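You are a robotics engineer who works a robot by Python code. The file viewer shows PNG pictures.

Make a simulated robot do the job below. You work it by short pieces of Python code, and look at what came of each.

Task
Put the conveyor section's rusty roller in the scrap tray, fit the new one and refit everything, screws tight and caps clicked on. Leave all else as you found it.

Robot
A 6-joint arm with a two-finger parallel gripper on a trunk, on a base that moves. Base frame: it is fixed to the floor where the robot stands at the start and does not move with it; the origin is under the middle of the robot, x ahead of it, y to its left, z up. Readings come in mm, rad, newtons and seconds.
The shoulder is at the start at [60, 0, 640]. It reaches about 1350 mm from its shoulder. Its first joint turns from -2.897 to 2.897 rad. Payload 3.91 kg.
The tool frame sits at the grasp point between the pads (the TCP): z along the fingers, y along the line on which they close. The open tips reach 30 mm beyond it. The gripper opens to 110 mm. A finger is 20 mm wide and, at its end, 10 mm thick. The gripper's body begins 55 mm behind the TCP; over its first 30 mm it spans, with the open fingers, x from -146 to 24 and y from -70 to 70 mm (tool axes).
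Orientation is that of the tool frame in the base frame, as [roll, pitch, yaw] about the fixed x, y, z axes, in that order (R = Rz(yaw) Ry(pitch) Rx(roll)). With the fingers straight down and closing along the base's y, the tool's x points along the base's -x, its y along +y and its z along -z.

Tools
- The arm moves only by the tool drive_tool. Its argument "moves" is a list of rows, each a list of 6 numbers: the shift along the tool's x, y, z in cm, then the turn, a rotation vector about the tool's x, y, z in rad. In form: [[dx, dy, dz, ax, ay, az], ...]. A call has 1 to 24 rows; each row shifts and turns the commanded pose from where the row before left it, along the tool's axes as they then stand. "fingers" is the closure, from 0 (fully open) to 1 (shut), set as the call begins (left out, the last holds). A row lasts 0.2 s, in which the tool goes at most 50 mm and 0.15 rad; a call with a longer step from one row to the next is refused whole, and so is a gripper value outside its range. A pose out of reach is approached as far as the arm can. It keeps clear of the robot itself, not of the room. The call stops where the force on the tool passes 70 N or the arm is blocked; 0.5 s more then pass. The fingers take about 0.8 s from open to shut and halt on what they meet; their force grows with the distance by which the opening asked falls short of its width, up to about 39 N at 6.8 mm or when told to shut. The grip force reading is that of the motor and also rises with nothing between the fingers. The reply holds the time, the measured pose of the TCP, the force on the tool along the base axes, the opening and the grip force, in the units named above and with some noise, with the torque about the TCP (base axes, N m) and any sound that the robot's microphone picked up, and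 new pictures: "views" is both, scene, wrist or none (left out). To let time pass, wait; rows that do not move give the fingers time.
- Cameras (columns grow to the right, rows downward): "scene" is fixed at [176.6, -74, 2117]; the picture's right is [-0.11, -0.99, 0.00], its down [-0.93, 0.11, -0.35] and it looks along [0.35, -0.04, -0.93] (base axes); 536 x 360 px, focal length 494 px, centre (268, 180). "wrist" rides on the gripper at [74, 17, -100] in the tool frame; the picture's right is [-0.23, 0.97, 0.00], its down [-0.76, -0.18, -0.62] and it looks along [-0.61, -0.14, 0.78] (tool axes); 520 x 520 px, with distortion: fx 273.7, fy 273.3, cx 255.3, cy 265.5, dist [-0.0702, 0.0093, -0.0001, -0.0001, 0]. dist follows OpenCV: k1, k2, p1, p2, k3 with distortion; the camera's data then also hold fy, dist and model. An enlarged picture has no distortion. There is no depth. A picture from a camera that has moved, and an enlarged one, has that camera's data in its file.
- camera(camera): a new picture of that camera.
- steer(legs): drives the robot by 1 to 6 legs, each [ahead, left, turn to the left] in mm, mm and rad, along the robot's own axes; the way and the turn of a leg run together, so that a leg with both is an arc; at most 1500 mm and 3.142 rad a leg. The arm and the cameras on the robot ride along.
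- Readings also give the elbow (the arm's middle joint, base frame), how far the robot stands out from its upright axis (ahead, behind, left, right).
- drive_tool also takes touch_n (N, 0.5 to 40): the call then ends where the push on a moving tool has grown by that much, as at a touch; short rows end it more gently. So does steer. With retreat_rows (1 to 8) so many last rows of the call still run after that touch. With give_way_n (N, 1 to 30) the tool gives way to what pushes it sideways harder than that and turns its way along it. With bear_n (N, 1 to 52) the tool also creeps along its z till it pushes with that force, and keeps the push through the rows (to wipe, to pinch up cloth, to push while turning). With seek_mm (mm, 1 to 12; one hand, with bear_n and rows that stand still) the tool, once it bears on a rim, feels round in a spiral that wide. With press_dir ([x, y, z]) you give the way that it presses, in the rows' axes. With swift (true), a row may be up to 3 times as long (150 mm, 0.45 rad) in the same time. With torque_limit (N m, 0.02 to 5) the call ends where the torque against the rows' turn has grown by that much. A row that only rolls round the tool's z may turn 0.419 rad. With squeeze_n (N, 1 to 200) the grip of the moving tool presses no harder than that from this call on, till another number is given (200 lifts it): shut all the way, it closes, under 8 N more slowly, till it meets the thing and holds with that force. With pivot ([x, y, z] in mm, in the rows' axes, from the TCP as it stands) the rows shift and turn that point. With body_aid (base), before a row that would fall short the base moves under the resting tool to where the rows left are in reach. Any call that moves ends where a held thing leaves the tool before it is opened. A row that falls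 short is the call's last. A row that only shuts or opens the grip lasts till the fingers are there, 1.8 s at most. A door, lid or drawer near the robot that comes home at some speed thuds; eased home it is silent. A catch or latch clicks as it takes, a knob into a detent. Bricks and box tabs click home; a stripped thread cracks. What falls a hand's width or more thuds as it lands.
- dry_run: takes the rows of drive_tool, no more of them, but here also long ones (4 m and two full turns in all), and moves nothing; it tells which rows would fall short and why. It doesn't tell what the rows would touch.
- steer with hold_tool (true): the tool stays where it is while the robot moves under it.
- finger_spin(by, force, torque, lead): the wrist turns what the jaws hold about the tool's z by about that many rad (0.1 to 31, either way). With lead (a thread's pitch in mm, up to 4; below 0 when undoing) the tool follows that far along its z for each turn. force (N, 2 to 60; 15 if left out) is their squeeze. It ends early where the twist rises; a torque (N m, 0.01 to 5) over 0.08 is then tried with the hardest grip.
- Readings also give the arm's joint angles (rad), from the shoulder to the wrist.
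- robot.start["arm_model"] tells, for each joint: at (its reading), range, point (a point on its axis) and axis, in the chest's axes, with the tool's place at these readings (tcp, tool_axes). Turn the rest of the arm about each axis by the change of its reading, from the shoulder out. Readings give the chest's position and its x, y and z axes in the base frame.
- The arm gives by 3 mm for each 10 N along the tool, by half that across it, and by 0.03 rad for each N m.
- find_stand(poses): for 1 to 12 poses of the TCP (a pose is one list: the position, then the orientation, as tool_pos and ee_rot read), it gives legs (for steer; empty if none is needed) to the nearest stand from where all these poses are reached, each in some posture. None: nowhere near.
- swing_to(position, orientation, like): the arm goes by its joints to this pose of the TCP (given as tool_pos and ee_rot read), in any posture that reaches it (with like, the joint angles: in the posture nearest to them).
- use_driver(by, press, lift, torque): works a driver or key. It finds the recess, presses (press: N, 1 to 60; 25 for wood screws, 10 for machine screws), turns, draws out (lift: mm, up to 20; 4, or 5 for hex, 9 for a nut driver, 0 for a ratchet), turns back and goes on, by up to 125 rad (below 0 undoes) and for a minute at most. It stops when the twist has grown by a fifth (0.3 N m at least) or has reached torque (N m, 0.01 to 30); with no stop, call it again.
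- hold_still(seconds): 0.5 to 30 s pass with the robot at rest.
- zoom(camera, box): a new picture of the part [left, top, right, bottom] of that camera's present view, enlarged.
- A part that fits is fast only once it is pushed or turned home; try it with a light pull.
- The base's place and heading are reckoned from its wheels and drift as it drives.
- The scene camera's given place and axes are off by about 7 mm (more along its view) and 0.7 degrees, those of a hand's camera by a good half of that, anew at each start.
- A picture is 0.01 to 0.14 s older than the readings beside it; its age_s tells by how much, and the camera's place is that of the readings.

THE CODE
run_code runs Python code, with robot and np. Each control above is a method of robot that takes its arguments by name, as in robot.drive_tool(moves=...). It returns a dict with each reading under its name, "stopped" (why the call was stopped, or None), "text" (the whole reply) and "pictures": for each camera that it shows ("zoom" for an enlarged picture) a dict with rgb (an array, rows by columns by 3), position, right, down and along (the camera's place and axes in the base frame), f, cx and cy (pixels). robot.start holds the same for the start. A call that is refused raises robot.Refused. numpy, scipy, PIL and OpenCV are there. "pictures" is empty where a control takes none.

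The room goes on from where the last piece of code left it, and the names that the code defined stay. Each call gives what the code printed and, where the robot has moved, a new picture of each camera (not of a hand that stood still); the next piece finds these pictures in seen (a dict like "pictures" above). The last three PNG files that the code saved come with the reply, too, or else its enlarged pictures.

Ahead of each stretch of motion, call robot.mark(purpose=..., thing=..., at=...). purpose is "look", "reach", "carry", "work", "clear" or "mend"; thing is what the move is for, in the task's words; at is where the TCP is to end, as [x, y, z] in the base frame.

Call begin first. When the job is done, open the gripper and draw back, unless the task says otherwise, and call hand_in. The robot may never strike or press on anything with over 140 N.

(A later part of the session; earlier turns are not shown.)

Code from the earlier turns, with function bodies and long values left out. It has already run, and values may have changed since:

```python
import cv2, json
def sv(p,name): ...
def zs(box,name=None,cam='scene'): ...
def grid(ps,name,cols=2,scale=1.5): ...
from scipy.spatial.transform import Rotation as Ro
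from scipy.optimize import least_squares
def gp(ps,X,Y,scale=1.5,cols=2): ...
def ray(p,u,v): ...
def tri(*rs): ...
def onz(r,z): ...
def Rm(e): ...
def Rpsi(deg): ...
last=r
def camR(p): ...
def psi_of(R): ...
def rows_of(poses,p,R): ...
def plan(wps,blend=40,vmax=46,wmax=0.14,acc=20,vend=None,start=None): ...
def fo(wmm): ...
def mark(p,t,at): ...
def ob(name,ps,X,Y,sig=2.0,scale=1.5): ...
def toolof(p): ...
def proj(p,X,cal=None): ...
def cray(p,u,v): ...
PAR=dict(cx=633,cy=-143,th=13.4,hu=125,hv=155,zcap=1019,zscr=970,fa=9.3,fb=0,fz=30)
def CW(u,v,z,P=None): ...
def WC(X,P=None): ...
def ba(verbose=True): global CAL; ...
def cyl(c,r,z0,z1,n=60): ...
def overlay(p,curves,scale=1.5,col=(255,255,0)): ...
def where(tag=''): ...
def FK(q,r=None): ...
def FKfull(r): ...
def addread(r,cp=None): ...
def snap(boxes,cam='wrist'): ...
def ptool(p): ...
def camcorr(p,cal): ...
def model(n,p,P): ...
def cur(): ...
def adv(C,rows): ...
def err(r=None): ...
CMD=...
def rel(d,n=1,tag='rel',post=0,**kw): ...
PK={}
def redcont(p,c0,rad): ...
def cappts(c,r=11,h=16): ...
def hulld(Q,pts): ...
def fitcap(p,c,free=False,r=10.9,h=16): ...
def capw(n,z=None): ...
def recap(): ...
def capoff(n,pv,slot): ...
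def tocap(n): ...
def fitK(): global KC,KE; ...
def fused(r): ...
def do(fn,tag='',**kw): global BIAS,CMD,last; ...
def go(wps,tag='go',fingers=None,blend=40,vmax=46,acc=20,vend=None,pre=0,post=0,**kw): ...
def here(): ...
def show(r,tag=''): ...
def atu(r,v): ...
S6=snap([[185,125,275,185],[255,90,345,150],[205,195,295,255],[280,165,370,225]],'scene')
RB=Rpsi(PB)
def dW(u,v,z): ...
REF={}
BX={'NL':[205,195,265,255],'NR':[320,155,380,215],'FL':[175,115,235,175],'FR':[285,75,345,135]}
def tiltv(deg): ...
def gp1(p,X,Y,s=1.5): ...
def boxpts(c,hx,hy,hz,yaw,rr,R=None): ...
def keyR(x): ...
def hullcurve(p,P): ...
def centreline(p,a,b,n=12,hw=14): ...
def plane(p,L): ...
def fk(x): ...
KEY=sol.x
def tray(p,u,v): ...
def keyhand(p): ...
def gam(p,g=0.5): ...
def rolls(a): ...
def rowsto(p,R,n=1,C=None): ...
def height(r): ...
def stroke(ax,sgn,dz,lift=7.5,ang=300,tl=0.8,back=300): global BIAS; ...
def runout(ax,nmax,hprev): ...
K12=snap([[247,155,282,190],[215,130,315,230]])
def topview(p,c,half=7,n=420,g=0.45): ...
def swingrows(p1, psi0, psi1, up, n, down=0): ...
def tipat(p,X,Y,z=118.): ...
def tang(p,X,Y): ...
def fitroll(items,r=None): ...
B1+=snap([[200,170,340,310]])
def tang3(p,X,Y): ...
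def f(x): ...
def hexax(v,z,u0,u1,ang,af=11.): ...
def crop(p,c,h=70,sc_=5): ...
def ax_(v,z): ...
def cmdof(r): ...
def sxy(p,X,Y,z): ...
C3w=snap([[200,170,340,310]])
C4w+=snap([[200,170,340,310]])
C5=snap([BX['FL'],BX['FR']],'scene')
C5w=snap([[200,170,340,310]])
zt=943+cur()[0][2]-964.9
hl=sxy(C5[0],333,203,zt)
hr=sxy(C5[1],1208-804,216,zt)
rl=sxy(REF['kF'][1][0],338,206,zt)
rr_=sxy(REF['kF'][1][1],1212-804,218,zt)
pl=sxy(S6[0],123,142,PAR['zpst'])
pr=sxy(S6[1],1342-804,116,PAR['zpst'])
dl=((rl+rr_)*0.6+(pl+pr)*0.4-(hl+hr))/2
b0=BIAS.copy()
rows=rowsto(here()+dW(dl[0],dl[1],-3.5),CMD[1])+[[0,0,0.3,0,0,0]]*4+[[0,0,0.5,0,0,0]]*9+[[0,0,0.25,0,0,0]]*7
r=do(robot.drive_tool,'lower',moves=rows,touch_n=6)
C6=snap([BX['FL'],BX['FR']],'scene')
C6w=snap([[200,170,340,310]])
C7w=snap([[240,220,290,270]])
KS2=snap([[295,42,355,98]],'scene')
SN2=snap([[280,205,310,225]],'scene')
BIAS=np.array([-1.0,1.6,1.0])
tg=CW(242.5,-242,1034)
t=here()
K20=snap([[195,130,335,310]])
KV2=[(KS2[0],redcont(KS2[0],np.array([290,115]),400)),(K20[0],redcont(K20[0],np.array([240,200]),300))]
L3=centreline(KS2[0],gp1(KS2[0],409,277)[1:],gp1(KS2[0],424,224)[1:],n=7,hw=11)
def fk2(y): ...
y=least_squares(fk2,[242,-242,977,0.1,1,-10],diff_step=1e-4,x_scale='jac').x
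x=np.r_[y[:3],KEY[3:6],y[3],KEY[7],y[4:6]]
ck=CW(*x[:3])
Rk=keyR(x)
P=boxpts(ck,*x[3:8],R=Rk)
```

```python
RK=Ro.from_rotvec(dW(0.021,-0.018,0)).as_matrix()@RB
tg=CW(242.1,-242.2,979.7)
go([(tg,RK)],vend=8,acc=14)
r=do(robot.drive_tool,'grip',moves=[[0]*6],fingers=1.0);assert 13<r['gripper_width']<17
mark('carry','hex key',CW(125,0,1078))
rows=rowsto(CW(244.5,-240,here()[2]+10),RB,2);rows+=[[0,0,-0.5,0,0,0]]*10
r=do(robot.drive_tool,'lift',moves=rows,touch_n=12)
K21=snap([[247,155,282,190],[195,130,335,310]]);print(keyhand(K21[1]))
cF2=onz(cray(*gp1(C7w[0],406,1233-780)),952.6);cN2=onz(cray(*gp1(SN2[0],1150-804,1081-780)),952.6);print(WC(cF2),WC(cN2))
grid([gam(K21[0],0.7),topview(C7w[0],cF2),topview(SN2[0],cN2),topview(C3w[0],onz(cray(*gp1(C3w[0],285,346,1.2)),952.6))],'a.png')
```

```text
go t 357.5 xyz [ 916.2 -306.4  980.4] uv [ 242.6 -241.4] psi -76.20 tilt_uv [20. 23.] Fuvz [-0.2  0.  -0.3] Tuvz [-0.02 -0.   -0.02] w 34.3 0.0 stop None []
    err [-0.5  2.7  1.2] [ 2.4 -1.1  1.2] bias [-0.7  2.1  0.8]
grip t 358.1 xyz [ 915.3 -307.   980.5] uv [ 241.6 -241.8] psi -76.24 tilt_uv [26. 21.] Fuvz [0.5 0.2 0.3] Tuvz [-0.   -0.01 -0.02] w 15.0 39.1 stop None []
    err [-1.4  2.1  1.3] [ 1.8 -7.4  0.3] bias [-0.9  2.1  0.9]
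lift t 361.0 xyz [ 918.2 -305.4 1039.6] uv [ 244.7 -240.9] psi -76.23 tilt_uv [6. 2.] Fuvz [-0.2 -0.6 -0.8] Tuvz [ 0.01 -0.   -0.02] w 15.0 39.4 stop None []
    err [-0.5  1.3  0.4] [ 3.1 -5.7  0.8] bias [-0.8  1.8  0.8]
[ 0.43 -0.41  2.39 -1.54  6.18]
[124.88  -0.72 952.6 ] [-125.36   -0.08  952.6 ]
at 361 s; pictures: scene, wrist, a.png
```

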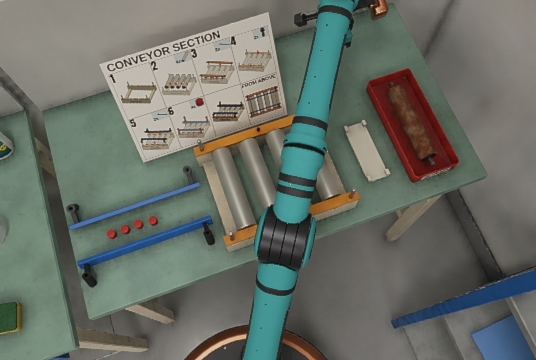

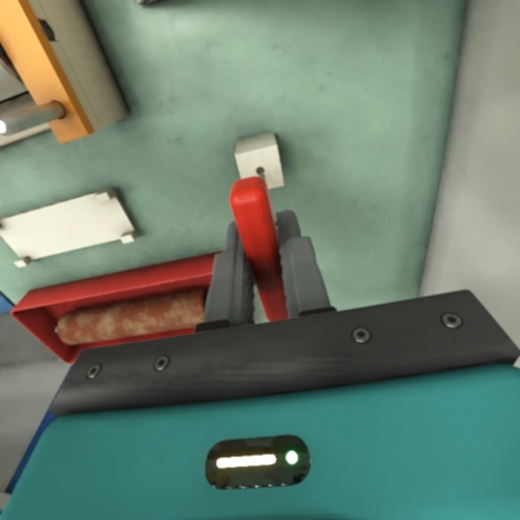

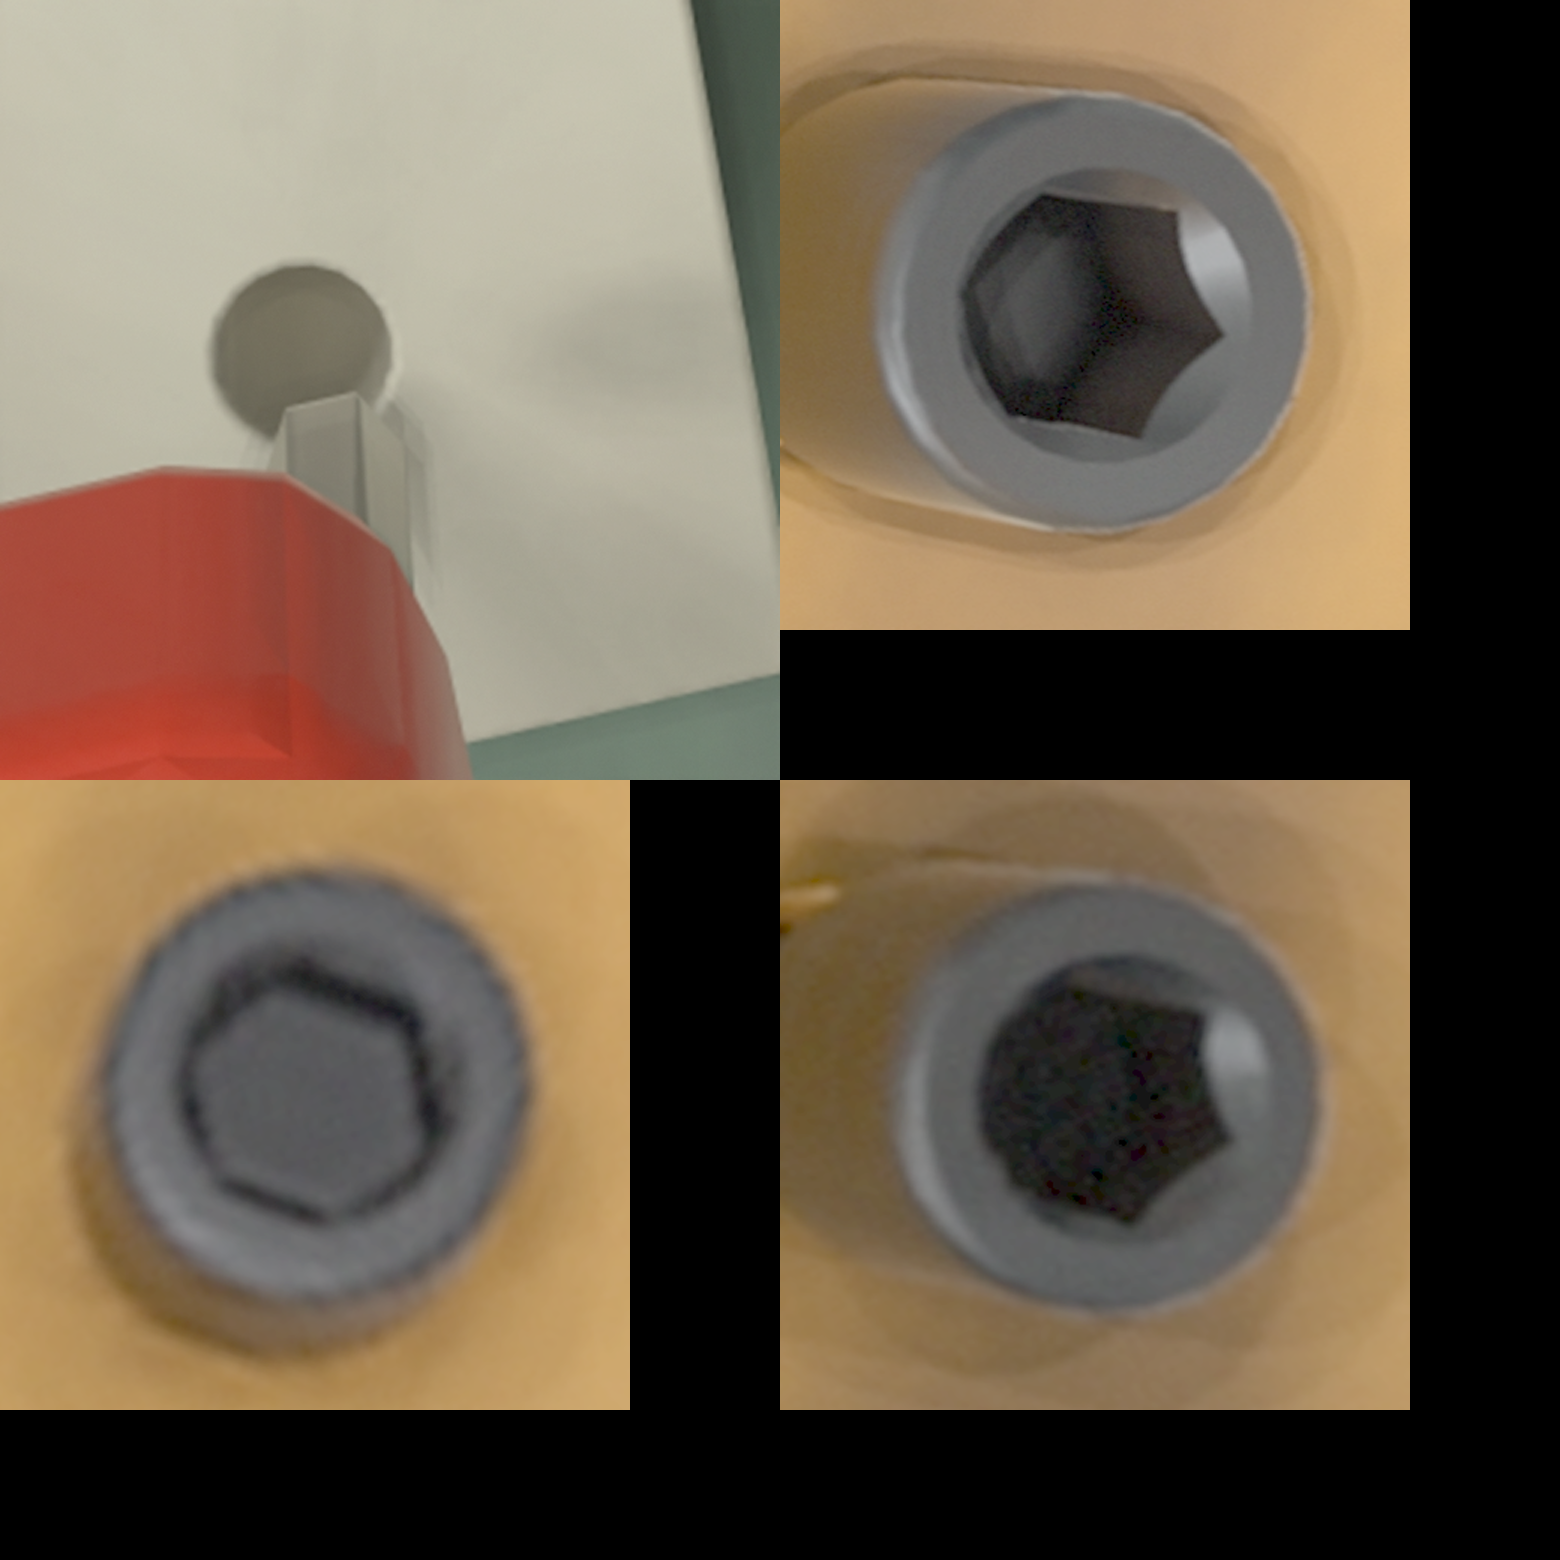

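```python
TIP=tipat(K21[0],321,401,117.5);print(TIP)
psN=145.5
BIAS=np.array([-1.0,1.6,1.0])
tg=CW(-124.9,-0.1,952.6+6)-Rpsi(psN)@TIP
top=np.r_[tg[:2],1130]
rows=swingrows(top,psi_of(CMD[1]),psN,1130-here()[2],14)
C=adv(CMD,rows);rows+=plan([tg-BIAS],acc=18,vend=10,start=C);print(len(rows),np.abs(rows).max(0))
mark('carry','hex key to screw (near)',tg)
do(robot.drive_tool,'tonear',moves=rows,swift=True);print(last['joint angles'])
K22=snap([[247,155,282,190]]);grid([gam(K22[0])],'a.png')
```

```text
[ -0.36   0.98 117.5 ]
20 [3.52 3.52 3.59 0.   0.   0.31]
tonear t 366.2 xyz [ 502.8 -157.6 1074.7] uv [-123.7    1.2] psi 145.46 tilt_uv [7. 2.] Fuvz [-0.3  0.3 -0.2] Tuvz [-0.01 -0.01 -0.01] w 15.0 39.1 stop None []
    err [-1.   2.6 -0.4] [ 3.5 -6.5 -0.7] bias [-1.   1.9  0.5]
[0.346, -0.213, 0.0, 1.773, 0.005, 1.574, -2.885]
at 366 s; pictures: scene, wrist, a.png
```

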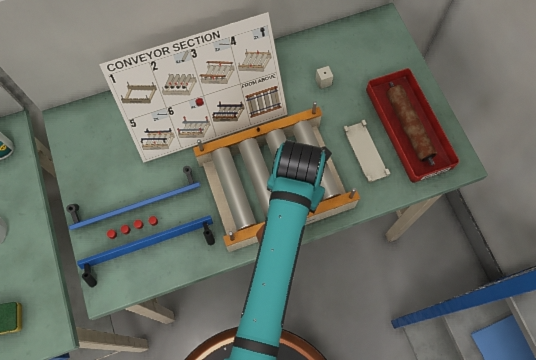

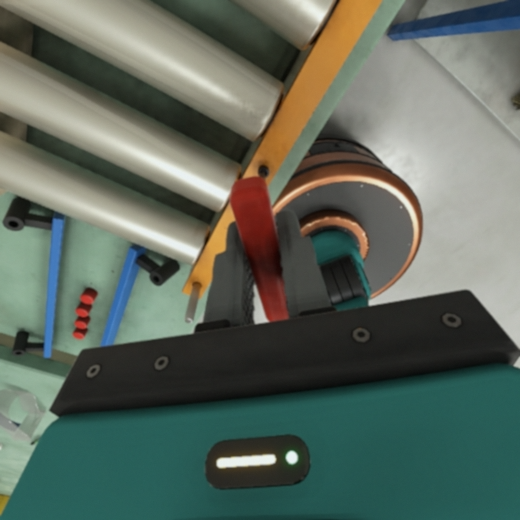

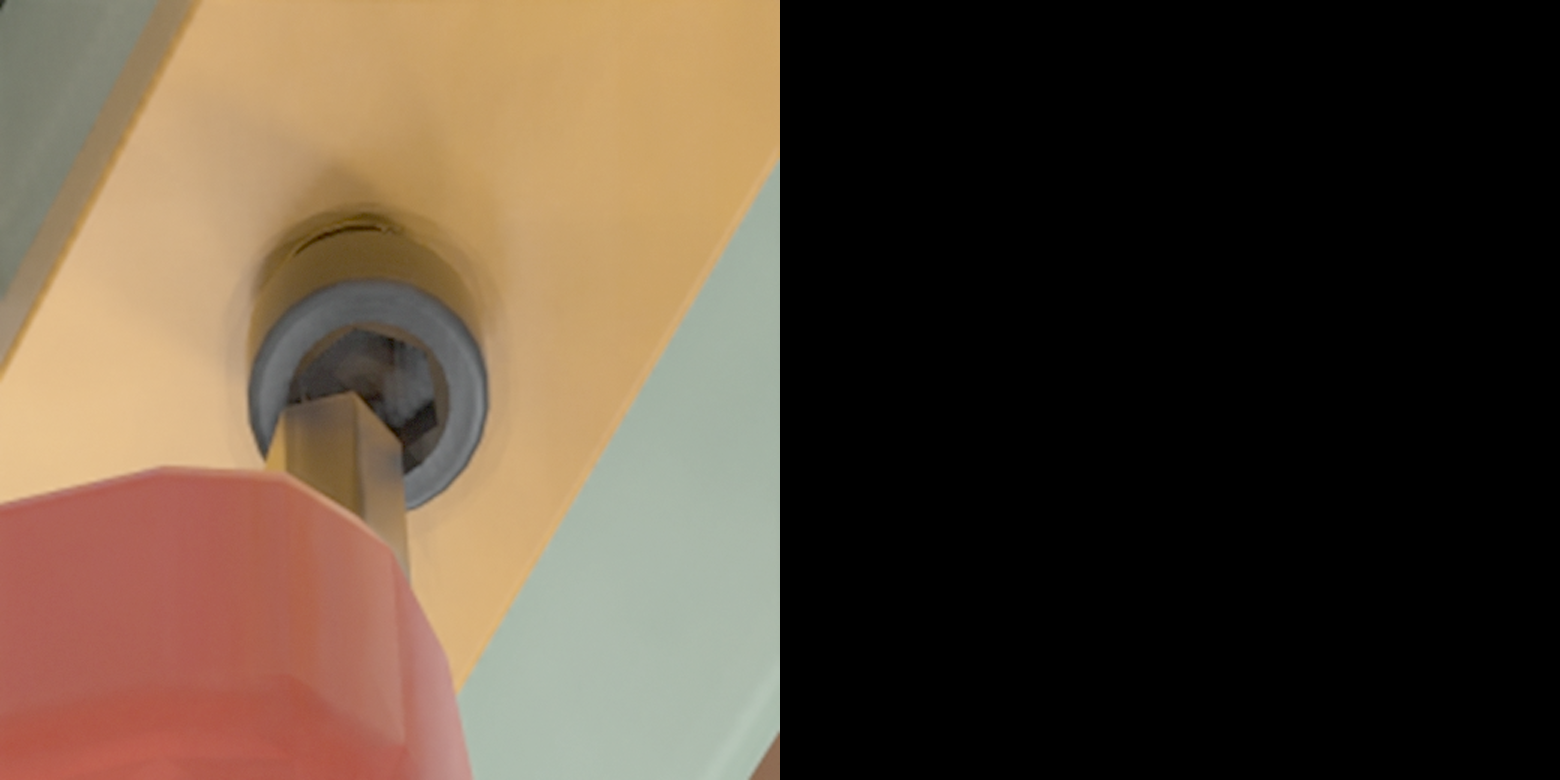

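```python
TIP=tipat(K22[0],319,399)-[0.26,0,0];t,Rt=cur();s_=onz(cray(*gp1(K22[0],369,397)),952.6);print(TIP,WC(s_))
dl=s_-(t+Rt@TIP);dl[2]=0;print(dl)
mark('work','screw (near)',here()+dl-[0,0,9]);b0=BIAS.copy()
rows=rowsto(here()+dl+[0,0,-1],CMD[1])+[[0,0,0.15,0,0,0]]*7
r=do(robot.drive_tool,'set',moves=rows,touch_n=6);BIAS=b0
K23=snap([[247,155,282,190]]);grid([gam(K23[0]),gam(K12[0])],'a.png')
```

```text
[ -0.7    0.89 118.  ] [-124.67   -0.47  952.6 ]
[-0.19 -1.97  0.  ]
set t 368.1 xyz [ 502.2 -160.4 1068.9] uv [-125.    -1.3] psi 145.50 tilt_uv [7. 3.] Fuvz [-0.2  0.   1.5] Tuvz [-0.04 -0.05  0.  ] w 15.0 39.0 stop stopped in row 7: the force on the tool changed by as much as was asked []
    err [-1.5  1.8  0.5] [ 4.1 -6.2  0.1] bias [-1.   1.9  0.5]
at 368 s; pictures: scene, wrist, a.png
```

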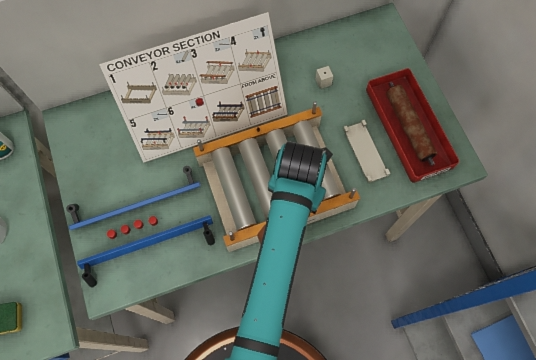

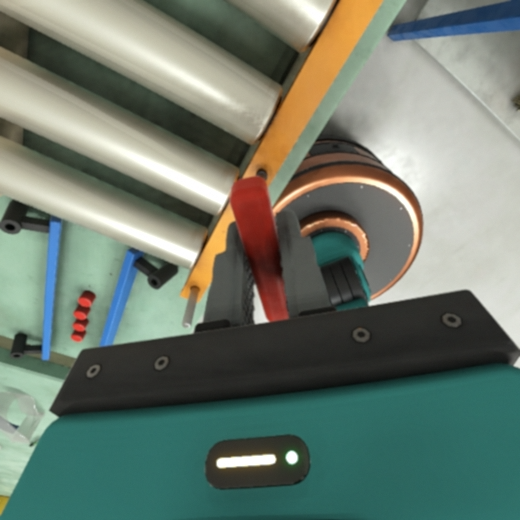

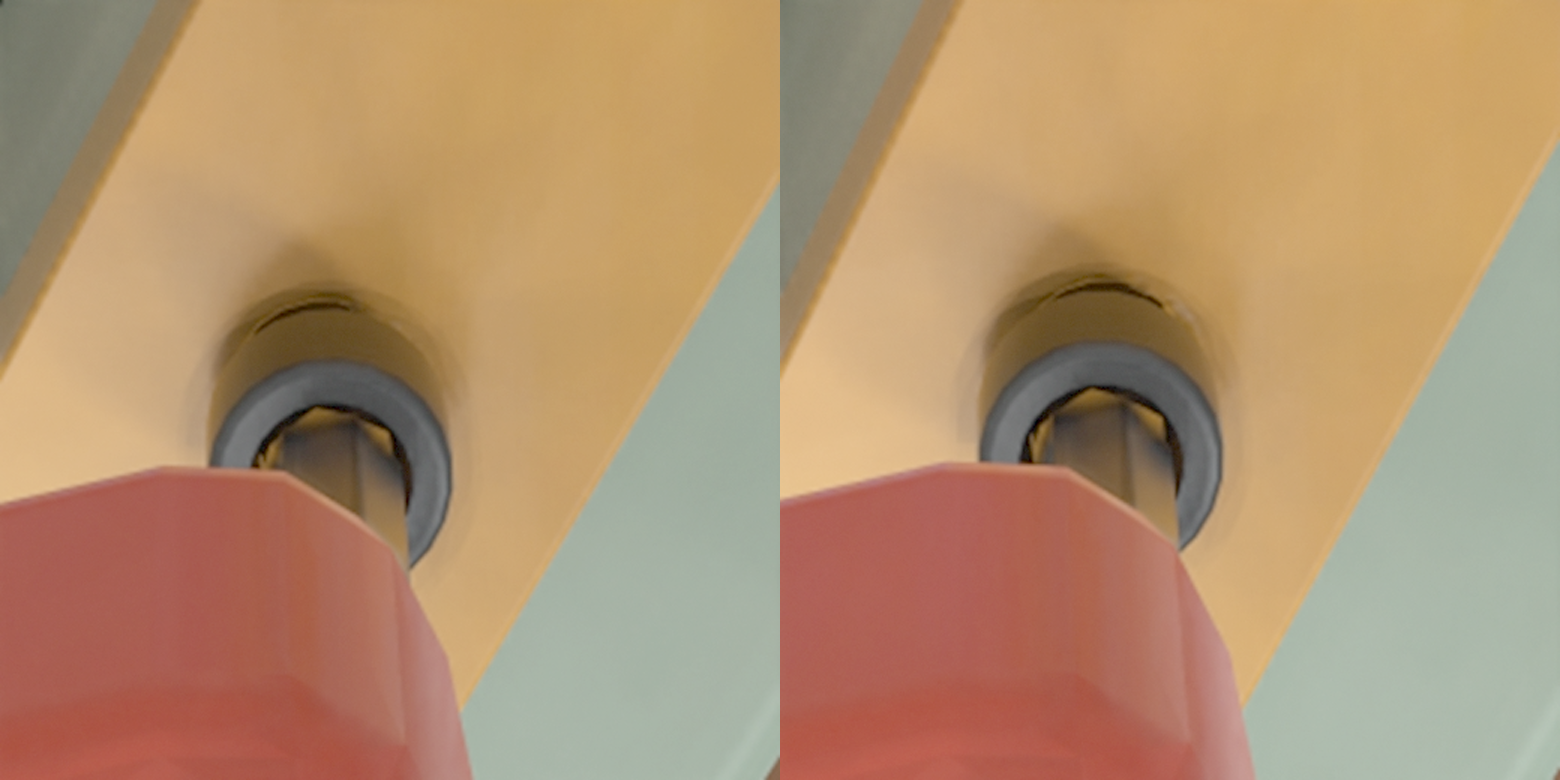

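```python
def arc(A,ps0,ps1,z0,z1,step,C,e=None):
    e=np.r_[TIP[:2],0] if e is None else e
    n=int(np.ceil(abs(np.radians(ps1-ps0))/step));poses=[]
    for k in np.arange(1,n+1)/n:
        R=Rpsi(ps0+(ps1-ps0)*k);p=A-R@e;p[2]=z0+(z1-z0)*k;poses.append((p-BIAS,R))
    return rows_of(poses,*C)
AX=here()+CMD[1]@np.r_[TIP[:2],0]+dW(0.2,0.3,0);PSI=psN
def turn(ang,lead=True,step=0.4,tl=0.25,press=0,post=0):
    global PSI,BIAS
    b0=BIAS.copy();z=here()[2];rows=[]
    if press: rows=[[0,0,press/10,0,0,0]]
    rows+=arc(AX,PSI,PSI-ang,z-press,z-press-(ang/360 if lead else 0),step,adv(CMD,rows))+[[0.]*6]*post
    r=do(robot.drive_tool,'turn',moves=rows,torque_limit=tl,**({'swift':True} if step>0.15 else {}));BIAS=b0
    if r['stopped']:
        p=psi_of(CMD[1]);PSI=PSI-((PSI-p+5)%360-5)
    else: PSI-=ang
    print('   h',np.round(height(r),2),'PSI',PSI,'j7',r['joint angles'][-1]);return r
def back(ang=300,lift=7.5,dz=0):
    global PSI,BIAS
    b0=BIAS.copy();z=here()[2]
    rows=[[0,0,-lift*0.06,0,0,0],[0,0,-lift*0.04,0,0,0]]
    rows+=rolls(-np.radians(ang));C=adv(CMD,rows)
    p=AX-Rpsi(PSI+ang)@np.r_[TIP[:2],0]
    rows+=rowsto([p[0],p[1],z+lift],Rpsi(PSI+ang),1,C);C=adv(CMD,rows)
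    rows+=rowsto([p[0],p[1],z+dz],C[1],2,C)
    r=do(robot.drive_tool,'back',moves=rows);BIAS=b0;PSI+=ang
    print('   h',np.round(height(r),2),'PSI',PSI,'j7',r['joint angles'][-1]);return r
print(height(last))
r=turn(300,press=2.0)
K24=snap([[247,155,282,190]]);grid([gam(K24[0])],'a.png')
```

```text
(np.float64(1069.3710735438563), 1.5)
turn t 371.6 xyz [ 501.9 -158.6 1068.2] uv [-124.9    0.5] psi -154.30 tilt_uv [ 9. -1.] Fuvz [-0.5  0.6  5.8] Tuvz [ 0.03 -0.05  0.  ] w 15.0 38.6 stop None []
    err [-1.   2.5  2.7] [ 0.8 -8.9  3.4] bias [-1.   1.9  0.5]
   h [1067.83    5.8 ] PSI -154.5 j7 2.346
at 372 s; pictures: scene, wrist, a.png
```

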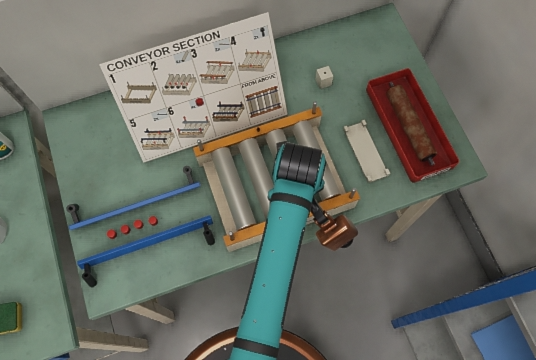

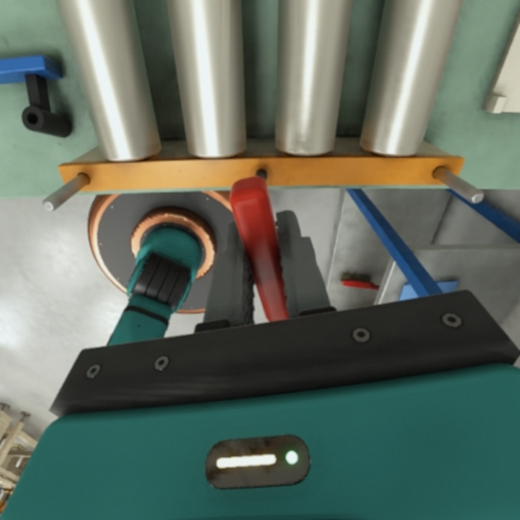

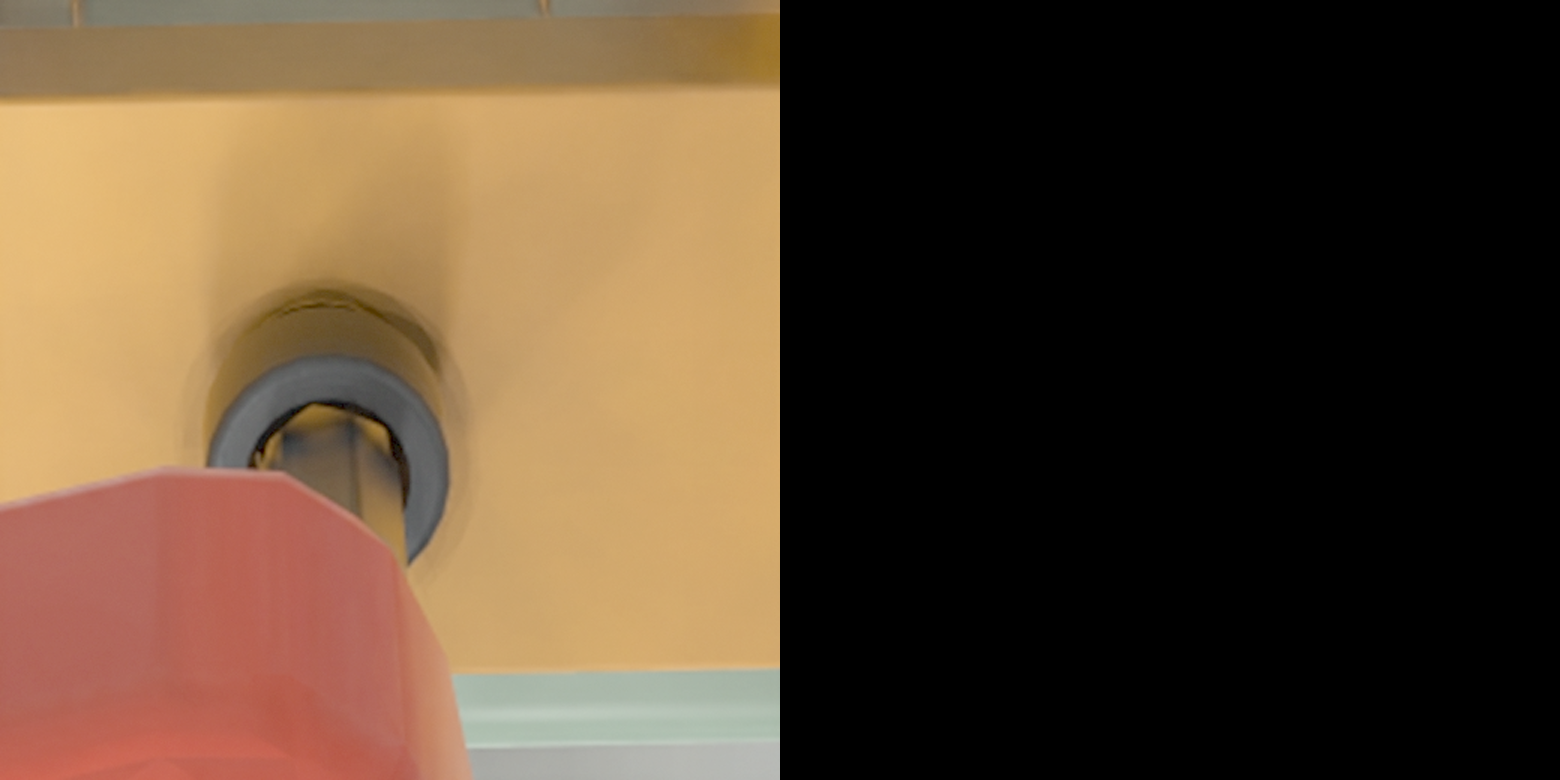

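```python
for i in range(3):
    r=back();assert not r['stopped'] and 2<height(r)[1]<11
    r=turn(300,tl=0.2)
    if r['stopped'] or height(r)[1]>10: break
K25=snap([[247,155,282,190]]);grid([gam(K24[0]),gam(K25[0])],'a.png')
```

```text
back t 375.5 xyz [ 502.9 -159.3 1068.5] uv [-124.    -0.4] psi 145.49 tilt_uv [ 6. -0.] Fuvz [ 0.5 -0.7  5.1] Tuvz [-0.03 -0.07  0.  ] w 15.0 38.5 stop None []
    err [-0.8  2.5  2.9] [ 1.1 -5.8 -0.1] bias [-1.   1.9  0.5]
   h [1067.62    5.1 ] PSI 145.5 j7 -2.889
turn t 378.8 xyz [ 502.2 -158.6 1067.4] uv [-124.6    0.5] psi -154.32 tilt_uv [ 9. -0.] Fuvz [-0.1  0.8  8.2] Tuvz [ 0.04 -0.02  0.03] w 15.0 39.4 stop None []
    err [-0.8  2.5  2.6] [ 1.9 -8.4  3.1] bias [-1.   1.9  0.5]
   h [1067.71    8.2 ] PSI -154.5 j7 2.346
back t 382.8 xyz [ 502.3 -159.7 1067. ] uv [-124.8   -0.6] psi 145.59 tilt_uv [ 8. -2.] Fuvz [ 0.8 -0.2  7.4] Tuvz [0.01 0.03 0.01] w 15.0 39.1 stop None []
    err [-1.5  2.1  2.3] [ 0.2 -8.1  1.5] bias [-1.   1.9  0.5]
   h [1067.47    7.4 ] PSI 145.5 j7 -2.89
turn t 386.2 xyz [ 501.4 -159.  1066.6] uv [-125.5    0.2] psi -154.41 tilt_uv [ 9. -1.] Fuvz [ 1.1 -0.4  7.1] Tuvz [-0.01 -0.16  0.06] w 15.0 39.7 stop None []
    err [-1.6  2.1  2.7] [ 0.9 -9.4  1.5] bias [-1.   1.9  0.5]
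   h [1066.55    7.1 ] PSI -154.5 j7 2.347
back t 390.1 xyz [ 502.3 -159.3 1066.5] uv [-124.6   -0.3] psi 145.44 tilt_uv [ 8. -3.] Fuvz [ 0.4 -0.1  8.4] Tuvz [ 0.05 -0.    0.  ] w 15.0 39.6 stop None []
    err [-1.5  2.5  2.6] [-1.3 -8.2 -1. ] bias [-1.   1.9  0.5]
   h [1066.94    8.4 ] PSI 145.5 j7 -2.887
turn t 393.5 xyz [ 502.1 -158.8 1066.1] uv [-124.7    0.2] psi -154.27 tilt_uv [12. -4.] Fuvz [ 0.8  0.  10. ] Tuvz [-0.   -0.17  0.01] w 15.0 39.2 stop None []
    err [-0.8  2.2  3. ] [ -1.3 -12.3   4. ] bias [-1.   1.9  0.5]
   h [1066.59   10.  ] PSI -154.5 j7 2.346
at 394 s; pictures: scene, wrist, a.png
```

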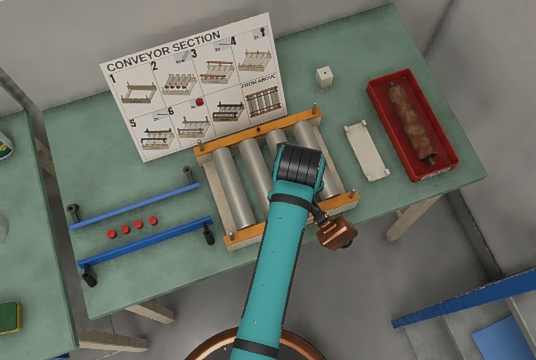

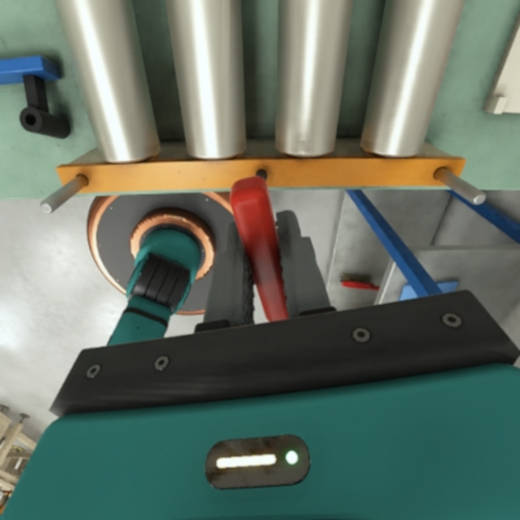

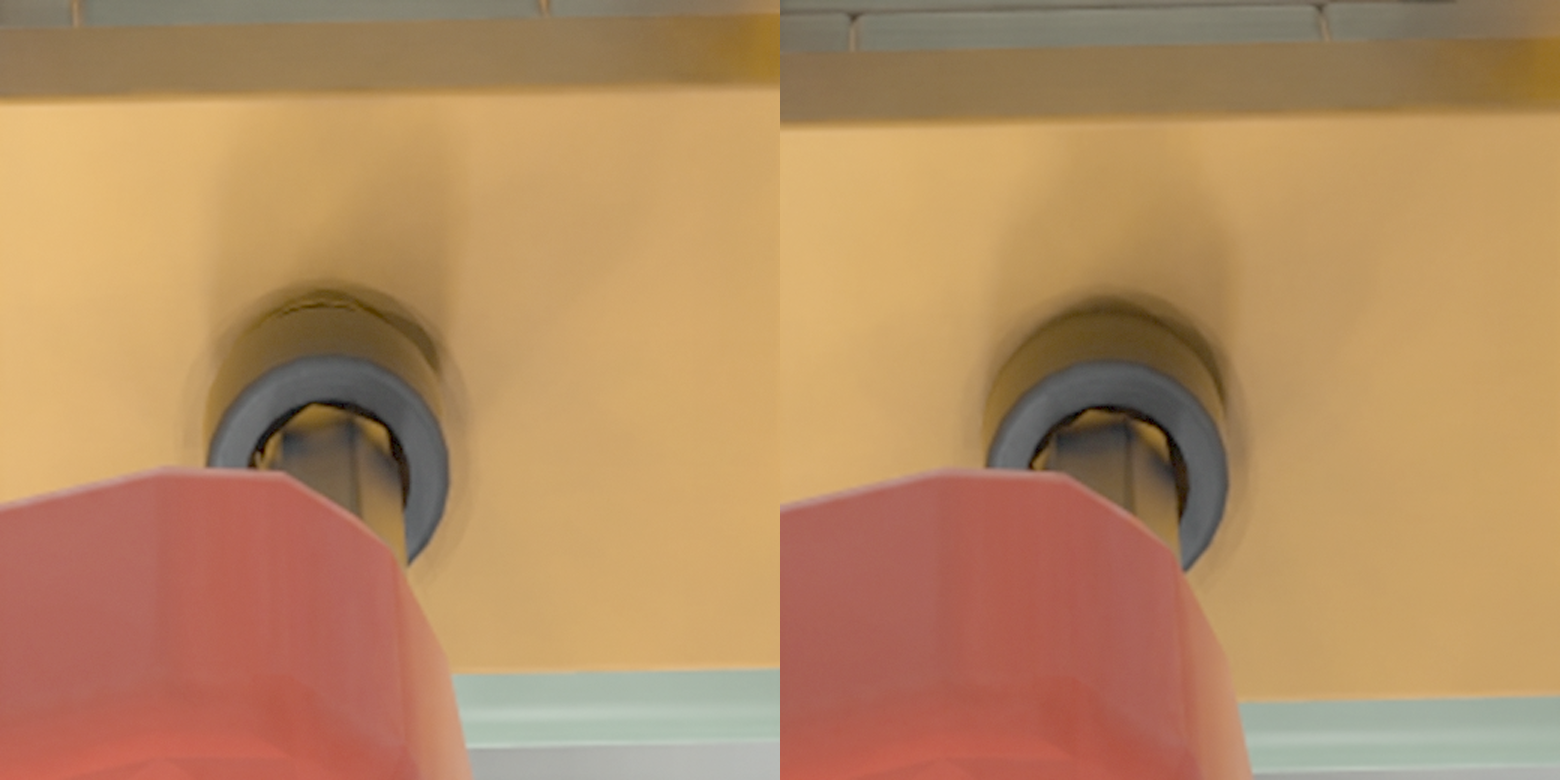

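```python
r=back(dz=0.4);assert not r['stopped'] and 2<height(r)[1]<12
r=turn(150,step=0.11,tl=0.12)
if not r['stopped']: r=turn(110,step=0.08,tl=0.12)
K26=snap([[247,155,282,190]]);grid([gam(K26[0])],'a.png')
```

```text
back t 397.4 xyz [ 502.7 -158.9 1066.4] uv [-124.2   -0. ] psi 145.61 tilt_uv [ 8. -4.] Fuvz [ 0.7 -0.5  9.6] Tuvz [-0.02 -0.05 -0.02] w 15.0 38.2 stop None []
    err [-1.1  2.9  2.9] [-1.7 -8.8  1.9] bias [-1.   1.9  0.5]
   h [1066.87    9.6 ] PSI 145.5 j7 -2.889
turn t 402.7 xyz [ 500.9 -160.7 1065.4] uv [-126.3   -1.3] psi -4.26 tilt_uv [8. 5.] Fuvz [0.9 2.5 6.9] Tuvz [ 0.31 -0.05 -0.01] w 15.0 38.6 stop None []
    err [-1.   2.3  2.3] [ 7.1 -6.8  4.1] bias [-1.   1.9  0.5]
   h [1065.64    6.9 ] PSI -4.5 j7 -0.281
turn t 408.0 xyz [ 501.8 -159.2 1065.6] uv [-125.   -0.] psi -113.92 tilt_uv [ 6. -1.] Fuvz [ 0.9 -0.3  4.9] Tuvz [ 0.01 -0.12  0.07] w 15.0 39.4 stop None []
    err [-0.3  2.   2.9] [ 0.7 -5.7 10. ] bias [-0.8  2.   1.3]
   h [1064.74    4.9 ] PSI -114.5 j7 1.642
at 408 s; pictures: scene, wrist, a.png
```

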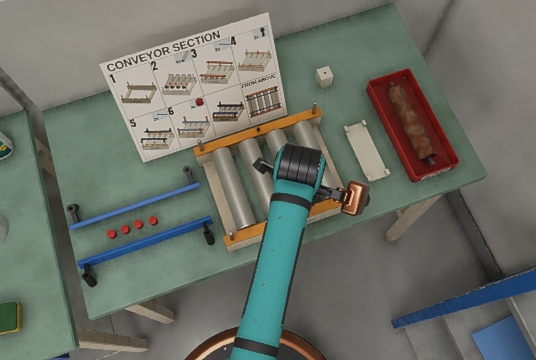

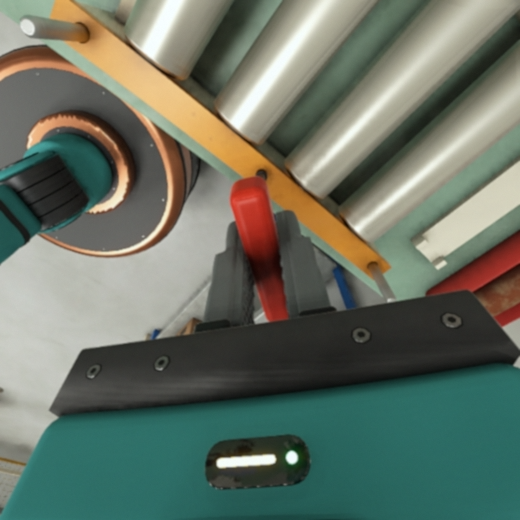

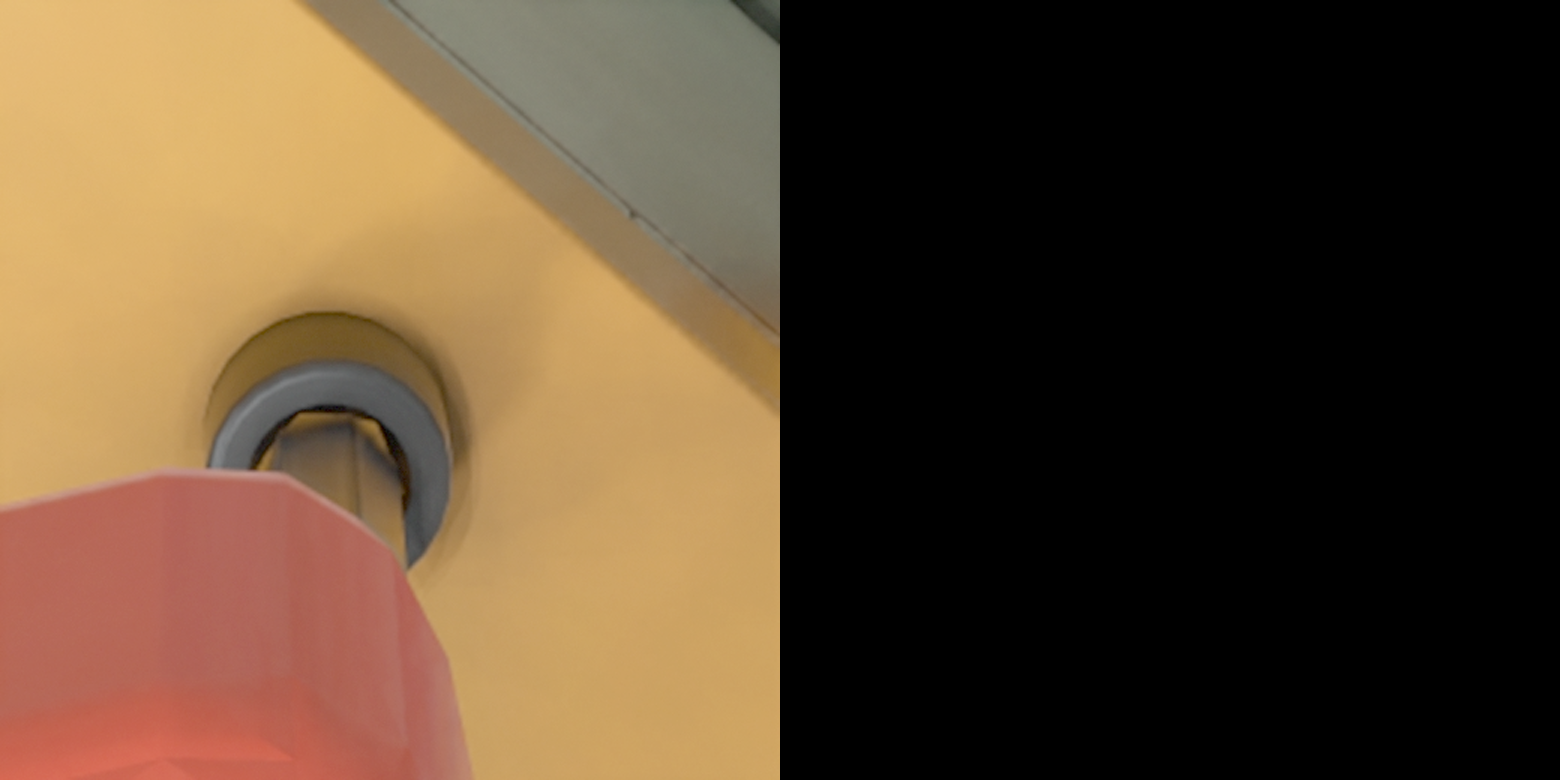

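```python
TQ=[]
def nip(ang,tl=0.5):
    r=turn(ang,lead=False,step=0.03,tl=tl,post=1);TQ.append((PSI,psi_of(cur()[1]),r['torque'][2]));return r
r=nip(5)
if r['torque'][2]<0.25 and not r['stopped']: r=nip(5)
print(TQ)
K27=snap([[247,155,282,190],[195,130,335,310]]);print(keyhand(K27[1]));grid([gam(K27[0]),K27[1]],'a.png')
```

```text
turn t 408.9 xyz [ 501.3 -158.4 1064.8] uv [-125.4    0.8] psi -119.02 tilt_uv [12. -2.] Fuvz [ 3.4 -0.6  8. ] Tuvz [-0.08 -0.29  0.12] w 15.0 38.8 stop None []
    err [-1.   2.7  2. ] [  0.7 -12.1   8.4] bias [-1.   1.9  0.5]
   h [1065.67    8.  ] PSI -119.5 j7 1.73
turn t 409.8 xyz [ 501.2 -158.  1065.1] uv [-125.4    1.3] psi -123.88 tilt_uv [11. -2.] Fuvz [ 3.1 -0.9  7.1] Tuvz [-0.04 -0.22  0.17] w 15.0 39.2 stop None []
    err [-1.1  3.1  2.4] [  1.1 -11.3  10.7] bias [-1.   1.9  0.5]
   h [1065.4    7.1] PSI -124.5 j7 1.815
[(-119.5, np.float64(-119.01944769331382), 0.12), (-124.5, np.float64(-123.88485513824975), 0.17)]
[ 1.24 -0.04  0.2  -2.99  8.81]
at 410 s; pictures: scene, wrist, a.png
```

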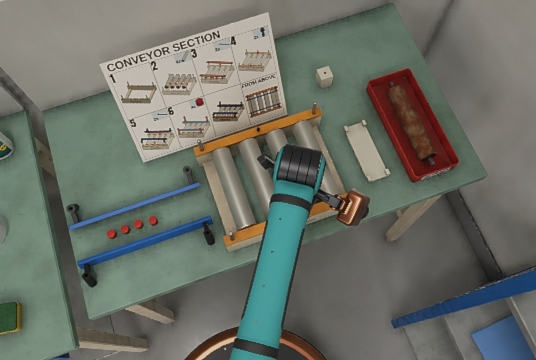

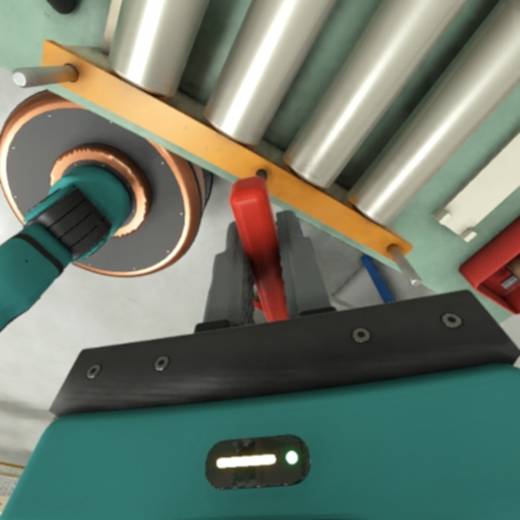

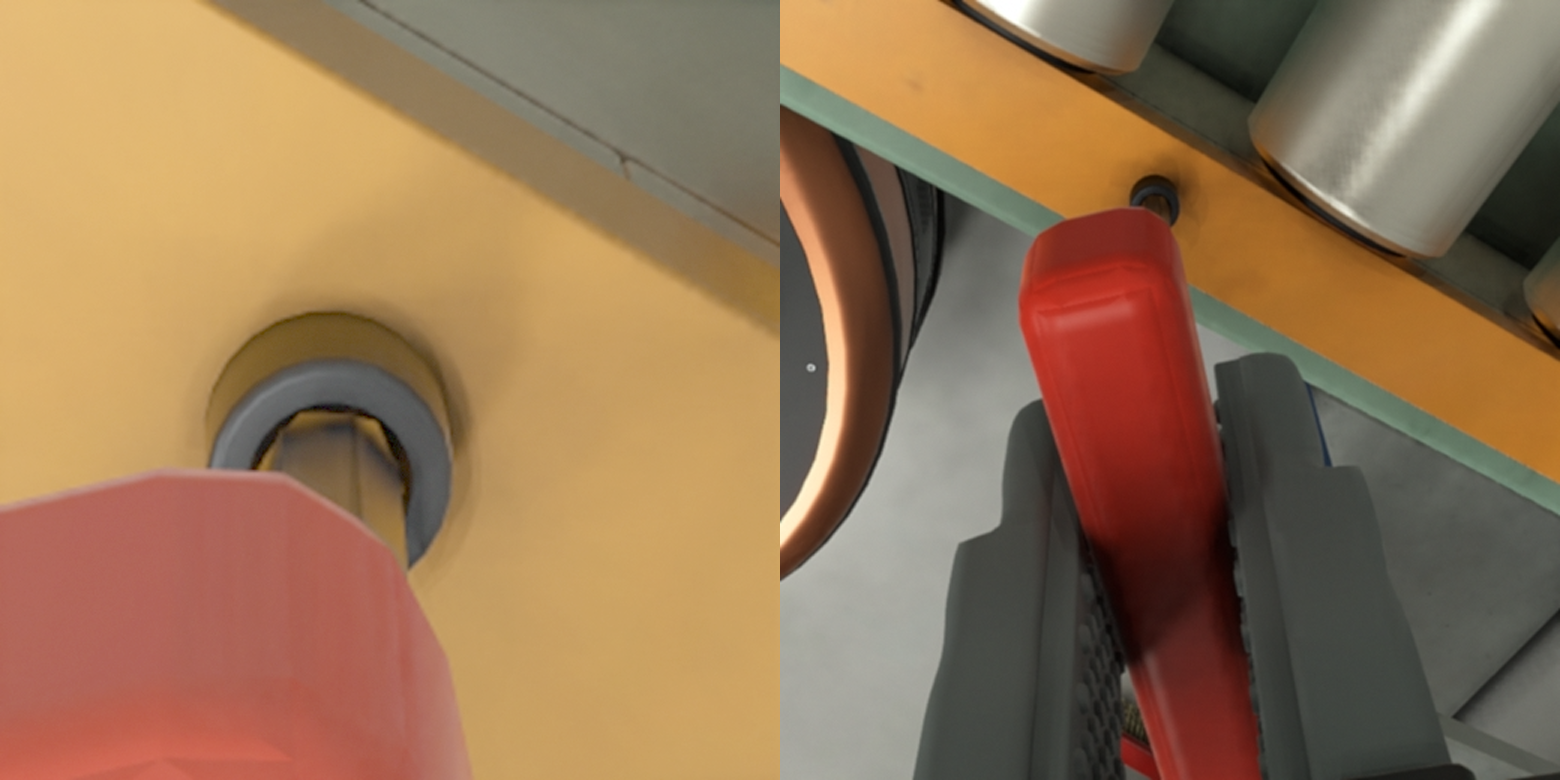

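```python
mark('work','near screw',here())
r=nip(10); print(r['text'][:900])
r=nip(8); print(TQ)
```

```text
turn t 411.5 xyz [ 502.  -158.7 1064.7] uv [-124.8    0.3] psi -133.77 tilt_uv [ 8. -0.] Fuvz [ 3.3 -1.2  5. ] Tuvz [-0.1  -0.22  0.3 ] w 15.0 39.4 stop None []
    err [-0.5  2.3  2. ] [ 1.6 -8.2 12.7] bias [-1.   1.9  0.5]
   h [1064.77    5.  ] PSI -134.5 j7 1.988
clock: 411.5
tool_pos: [501.8, -158.8, 1064.2]
ee_rot: [3.137, -0.007, 0.806]
ft_force: [3.5, -0.4, 5.0]
torque: [-0.04, -0.24, 0.3]
gripper_width: 15.0
grip_force: 39.4
joint angles: [0.347, -0.216, 0.0, 1.794, 0.005, 1.555, 1.988]
elbow: [-17.3, 27.0, 1230.8]
joints allow a turn about the tool's z of: [0.873, -4.887]
robot x, y, heading: [1.9, -2.7, 0.003]
stands out: [589.0, 305.0, 305.0, 306.0]
chest position: [61.0, 0.8, 638.5]
chest axes: [[1.0, 0.0, -0.002], [0.0, 1.0, 0.0003], [0.002, -0.0003, 1.0]]
turn t 412.8 xyz [ 501.3 -158.6 1064.9] uv [-125.5    0.7] psi -141.60 tilt_uv [10. -1.] Fuvz [ 2.9 -1.1  8.7] Tuvz [-0.03 -0.05  0.39] w 15.0 38.5 stop None []
    err [-1.4  2.5  2.1] [  1.2 -10.4  15.7] bias [-1.   1.9  0.5]
   h [1065.88    8.7 ] PSI -142.5 j7 2.122
[(-119.5, np.float64(-119.01944769331382), 0.12), (-124.5, np.float64(-123.88485513824975), 0.17), (-134.5, np.float64(-133.77126658381837), 0.3), (-142.5, np.float64(-141.5978939480437), 0.39)]
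at 413 s; pictures: scene, wrist
```

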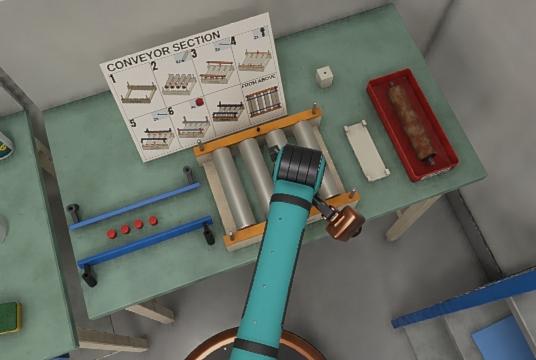

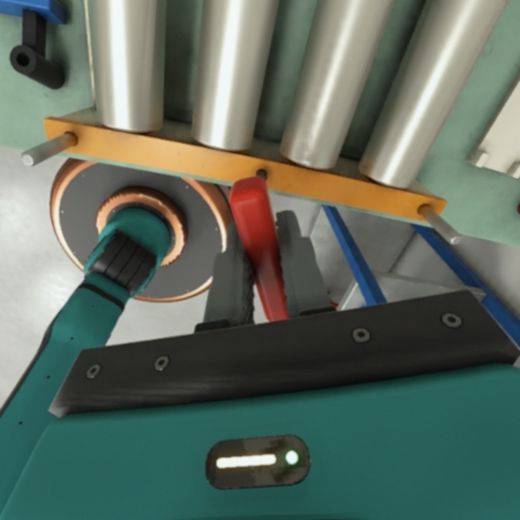

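```python
r=nip(9); print(TQ)
ps=snap([[235,145,295,205]]);grid(ps,'a.png')
```

```text
turn t 414.4 xyz [ 502.4 -158.2 1065.2] uv [-124.3    0.7] psi -150.18 tilt_uv [ 8. -3.] Fuvz [ 4.2 -1.7  7.7] Tuvz [-0.04 -0.24  0.46] w 15.0 39.5 stop None []
    err [-0.5  2.8  2.4] [-0.7 -8.  23.1] bias [-1.   1.9  0.5]
   h [1065.58    7.7 ] PSI -151.5 j7 2.274
[(-119.5, np.float64(-119.01944769331382), 0.12), (-124.5, np.float64(-123.88485513824975), 0.17), (-134.5, np.float64(-133.77126658381837), 0.3), (-142.5, np.float64(-141.5978939480437), 0.39), (-151.5, np.float64(-150.17740604137006), 0.46)]
at 414 s; pictures: scene, wrist, a.png
```

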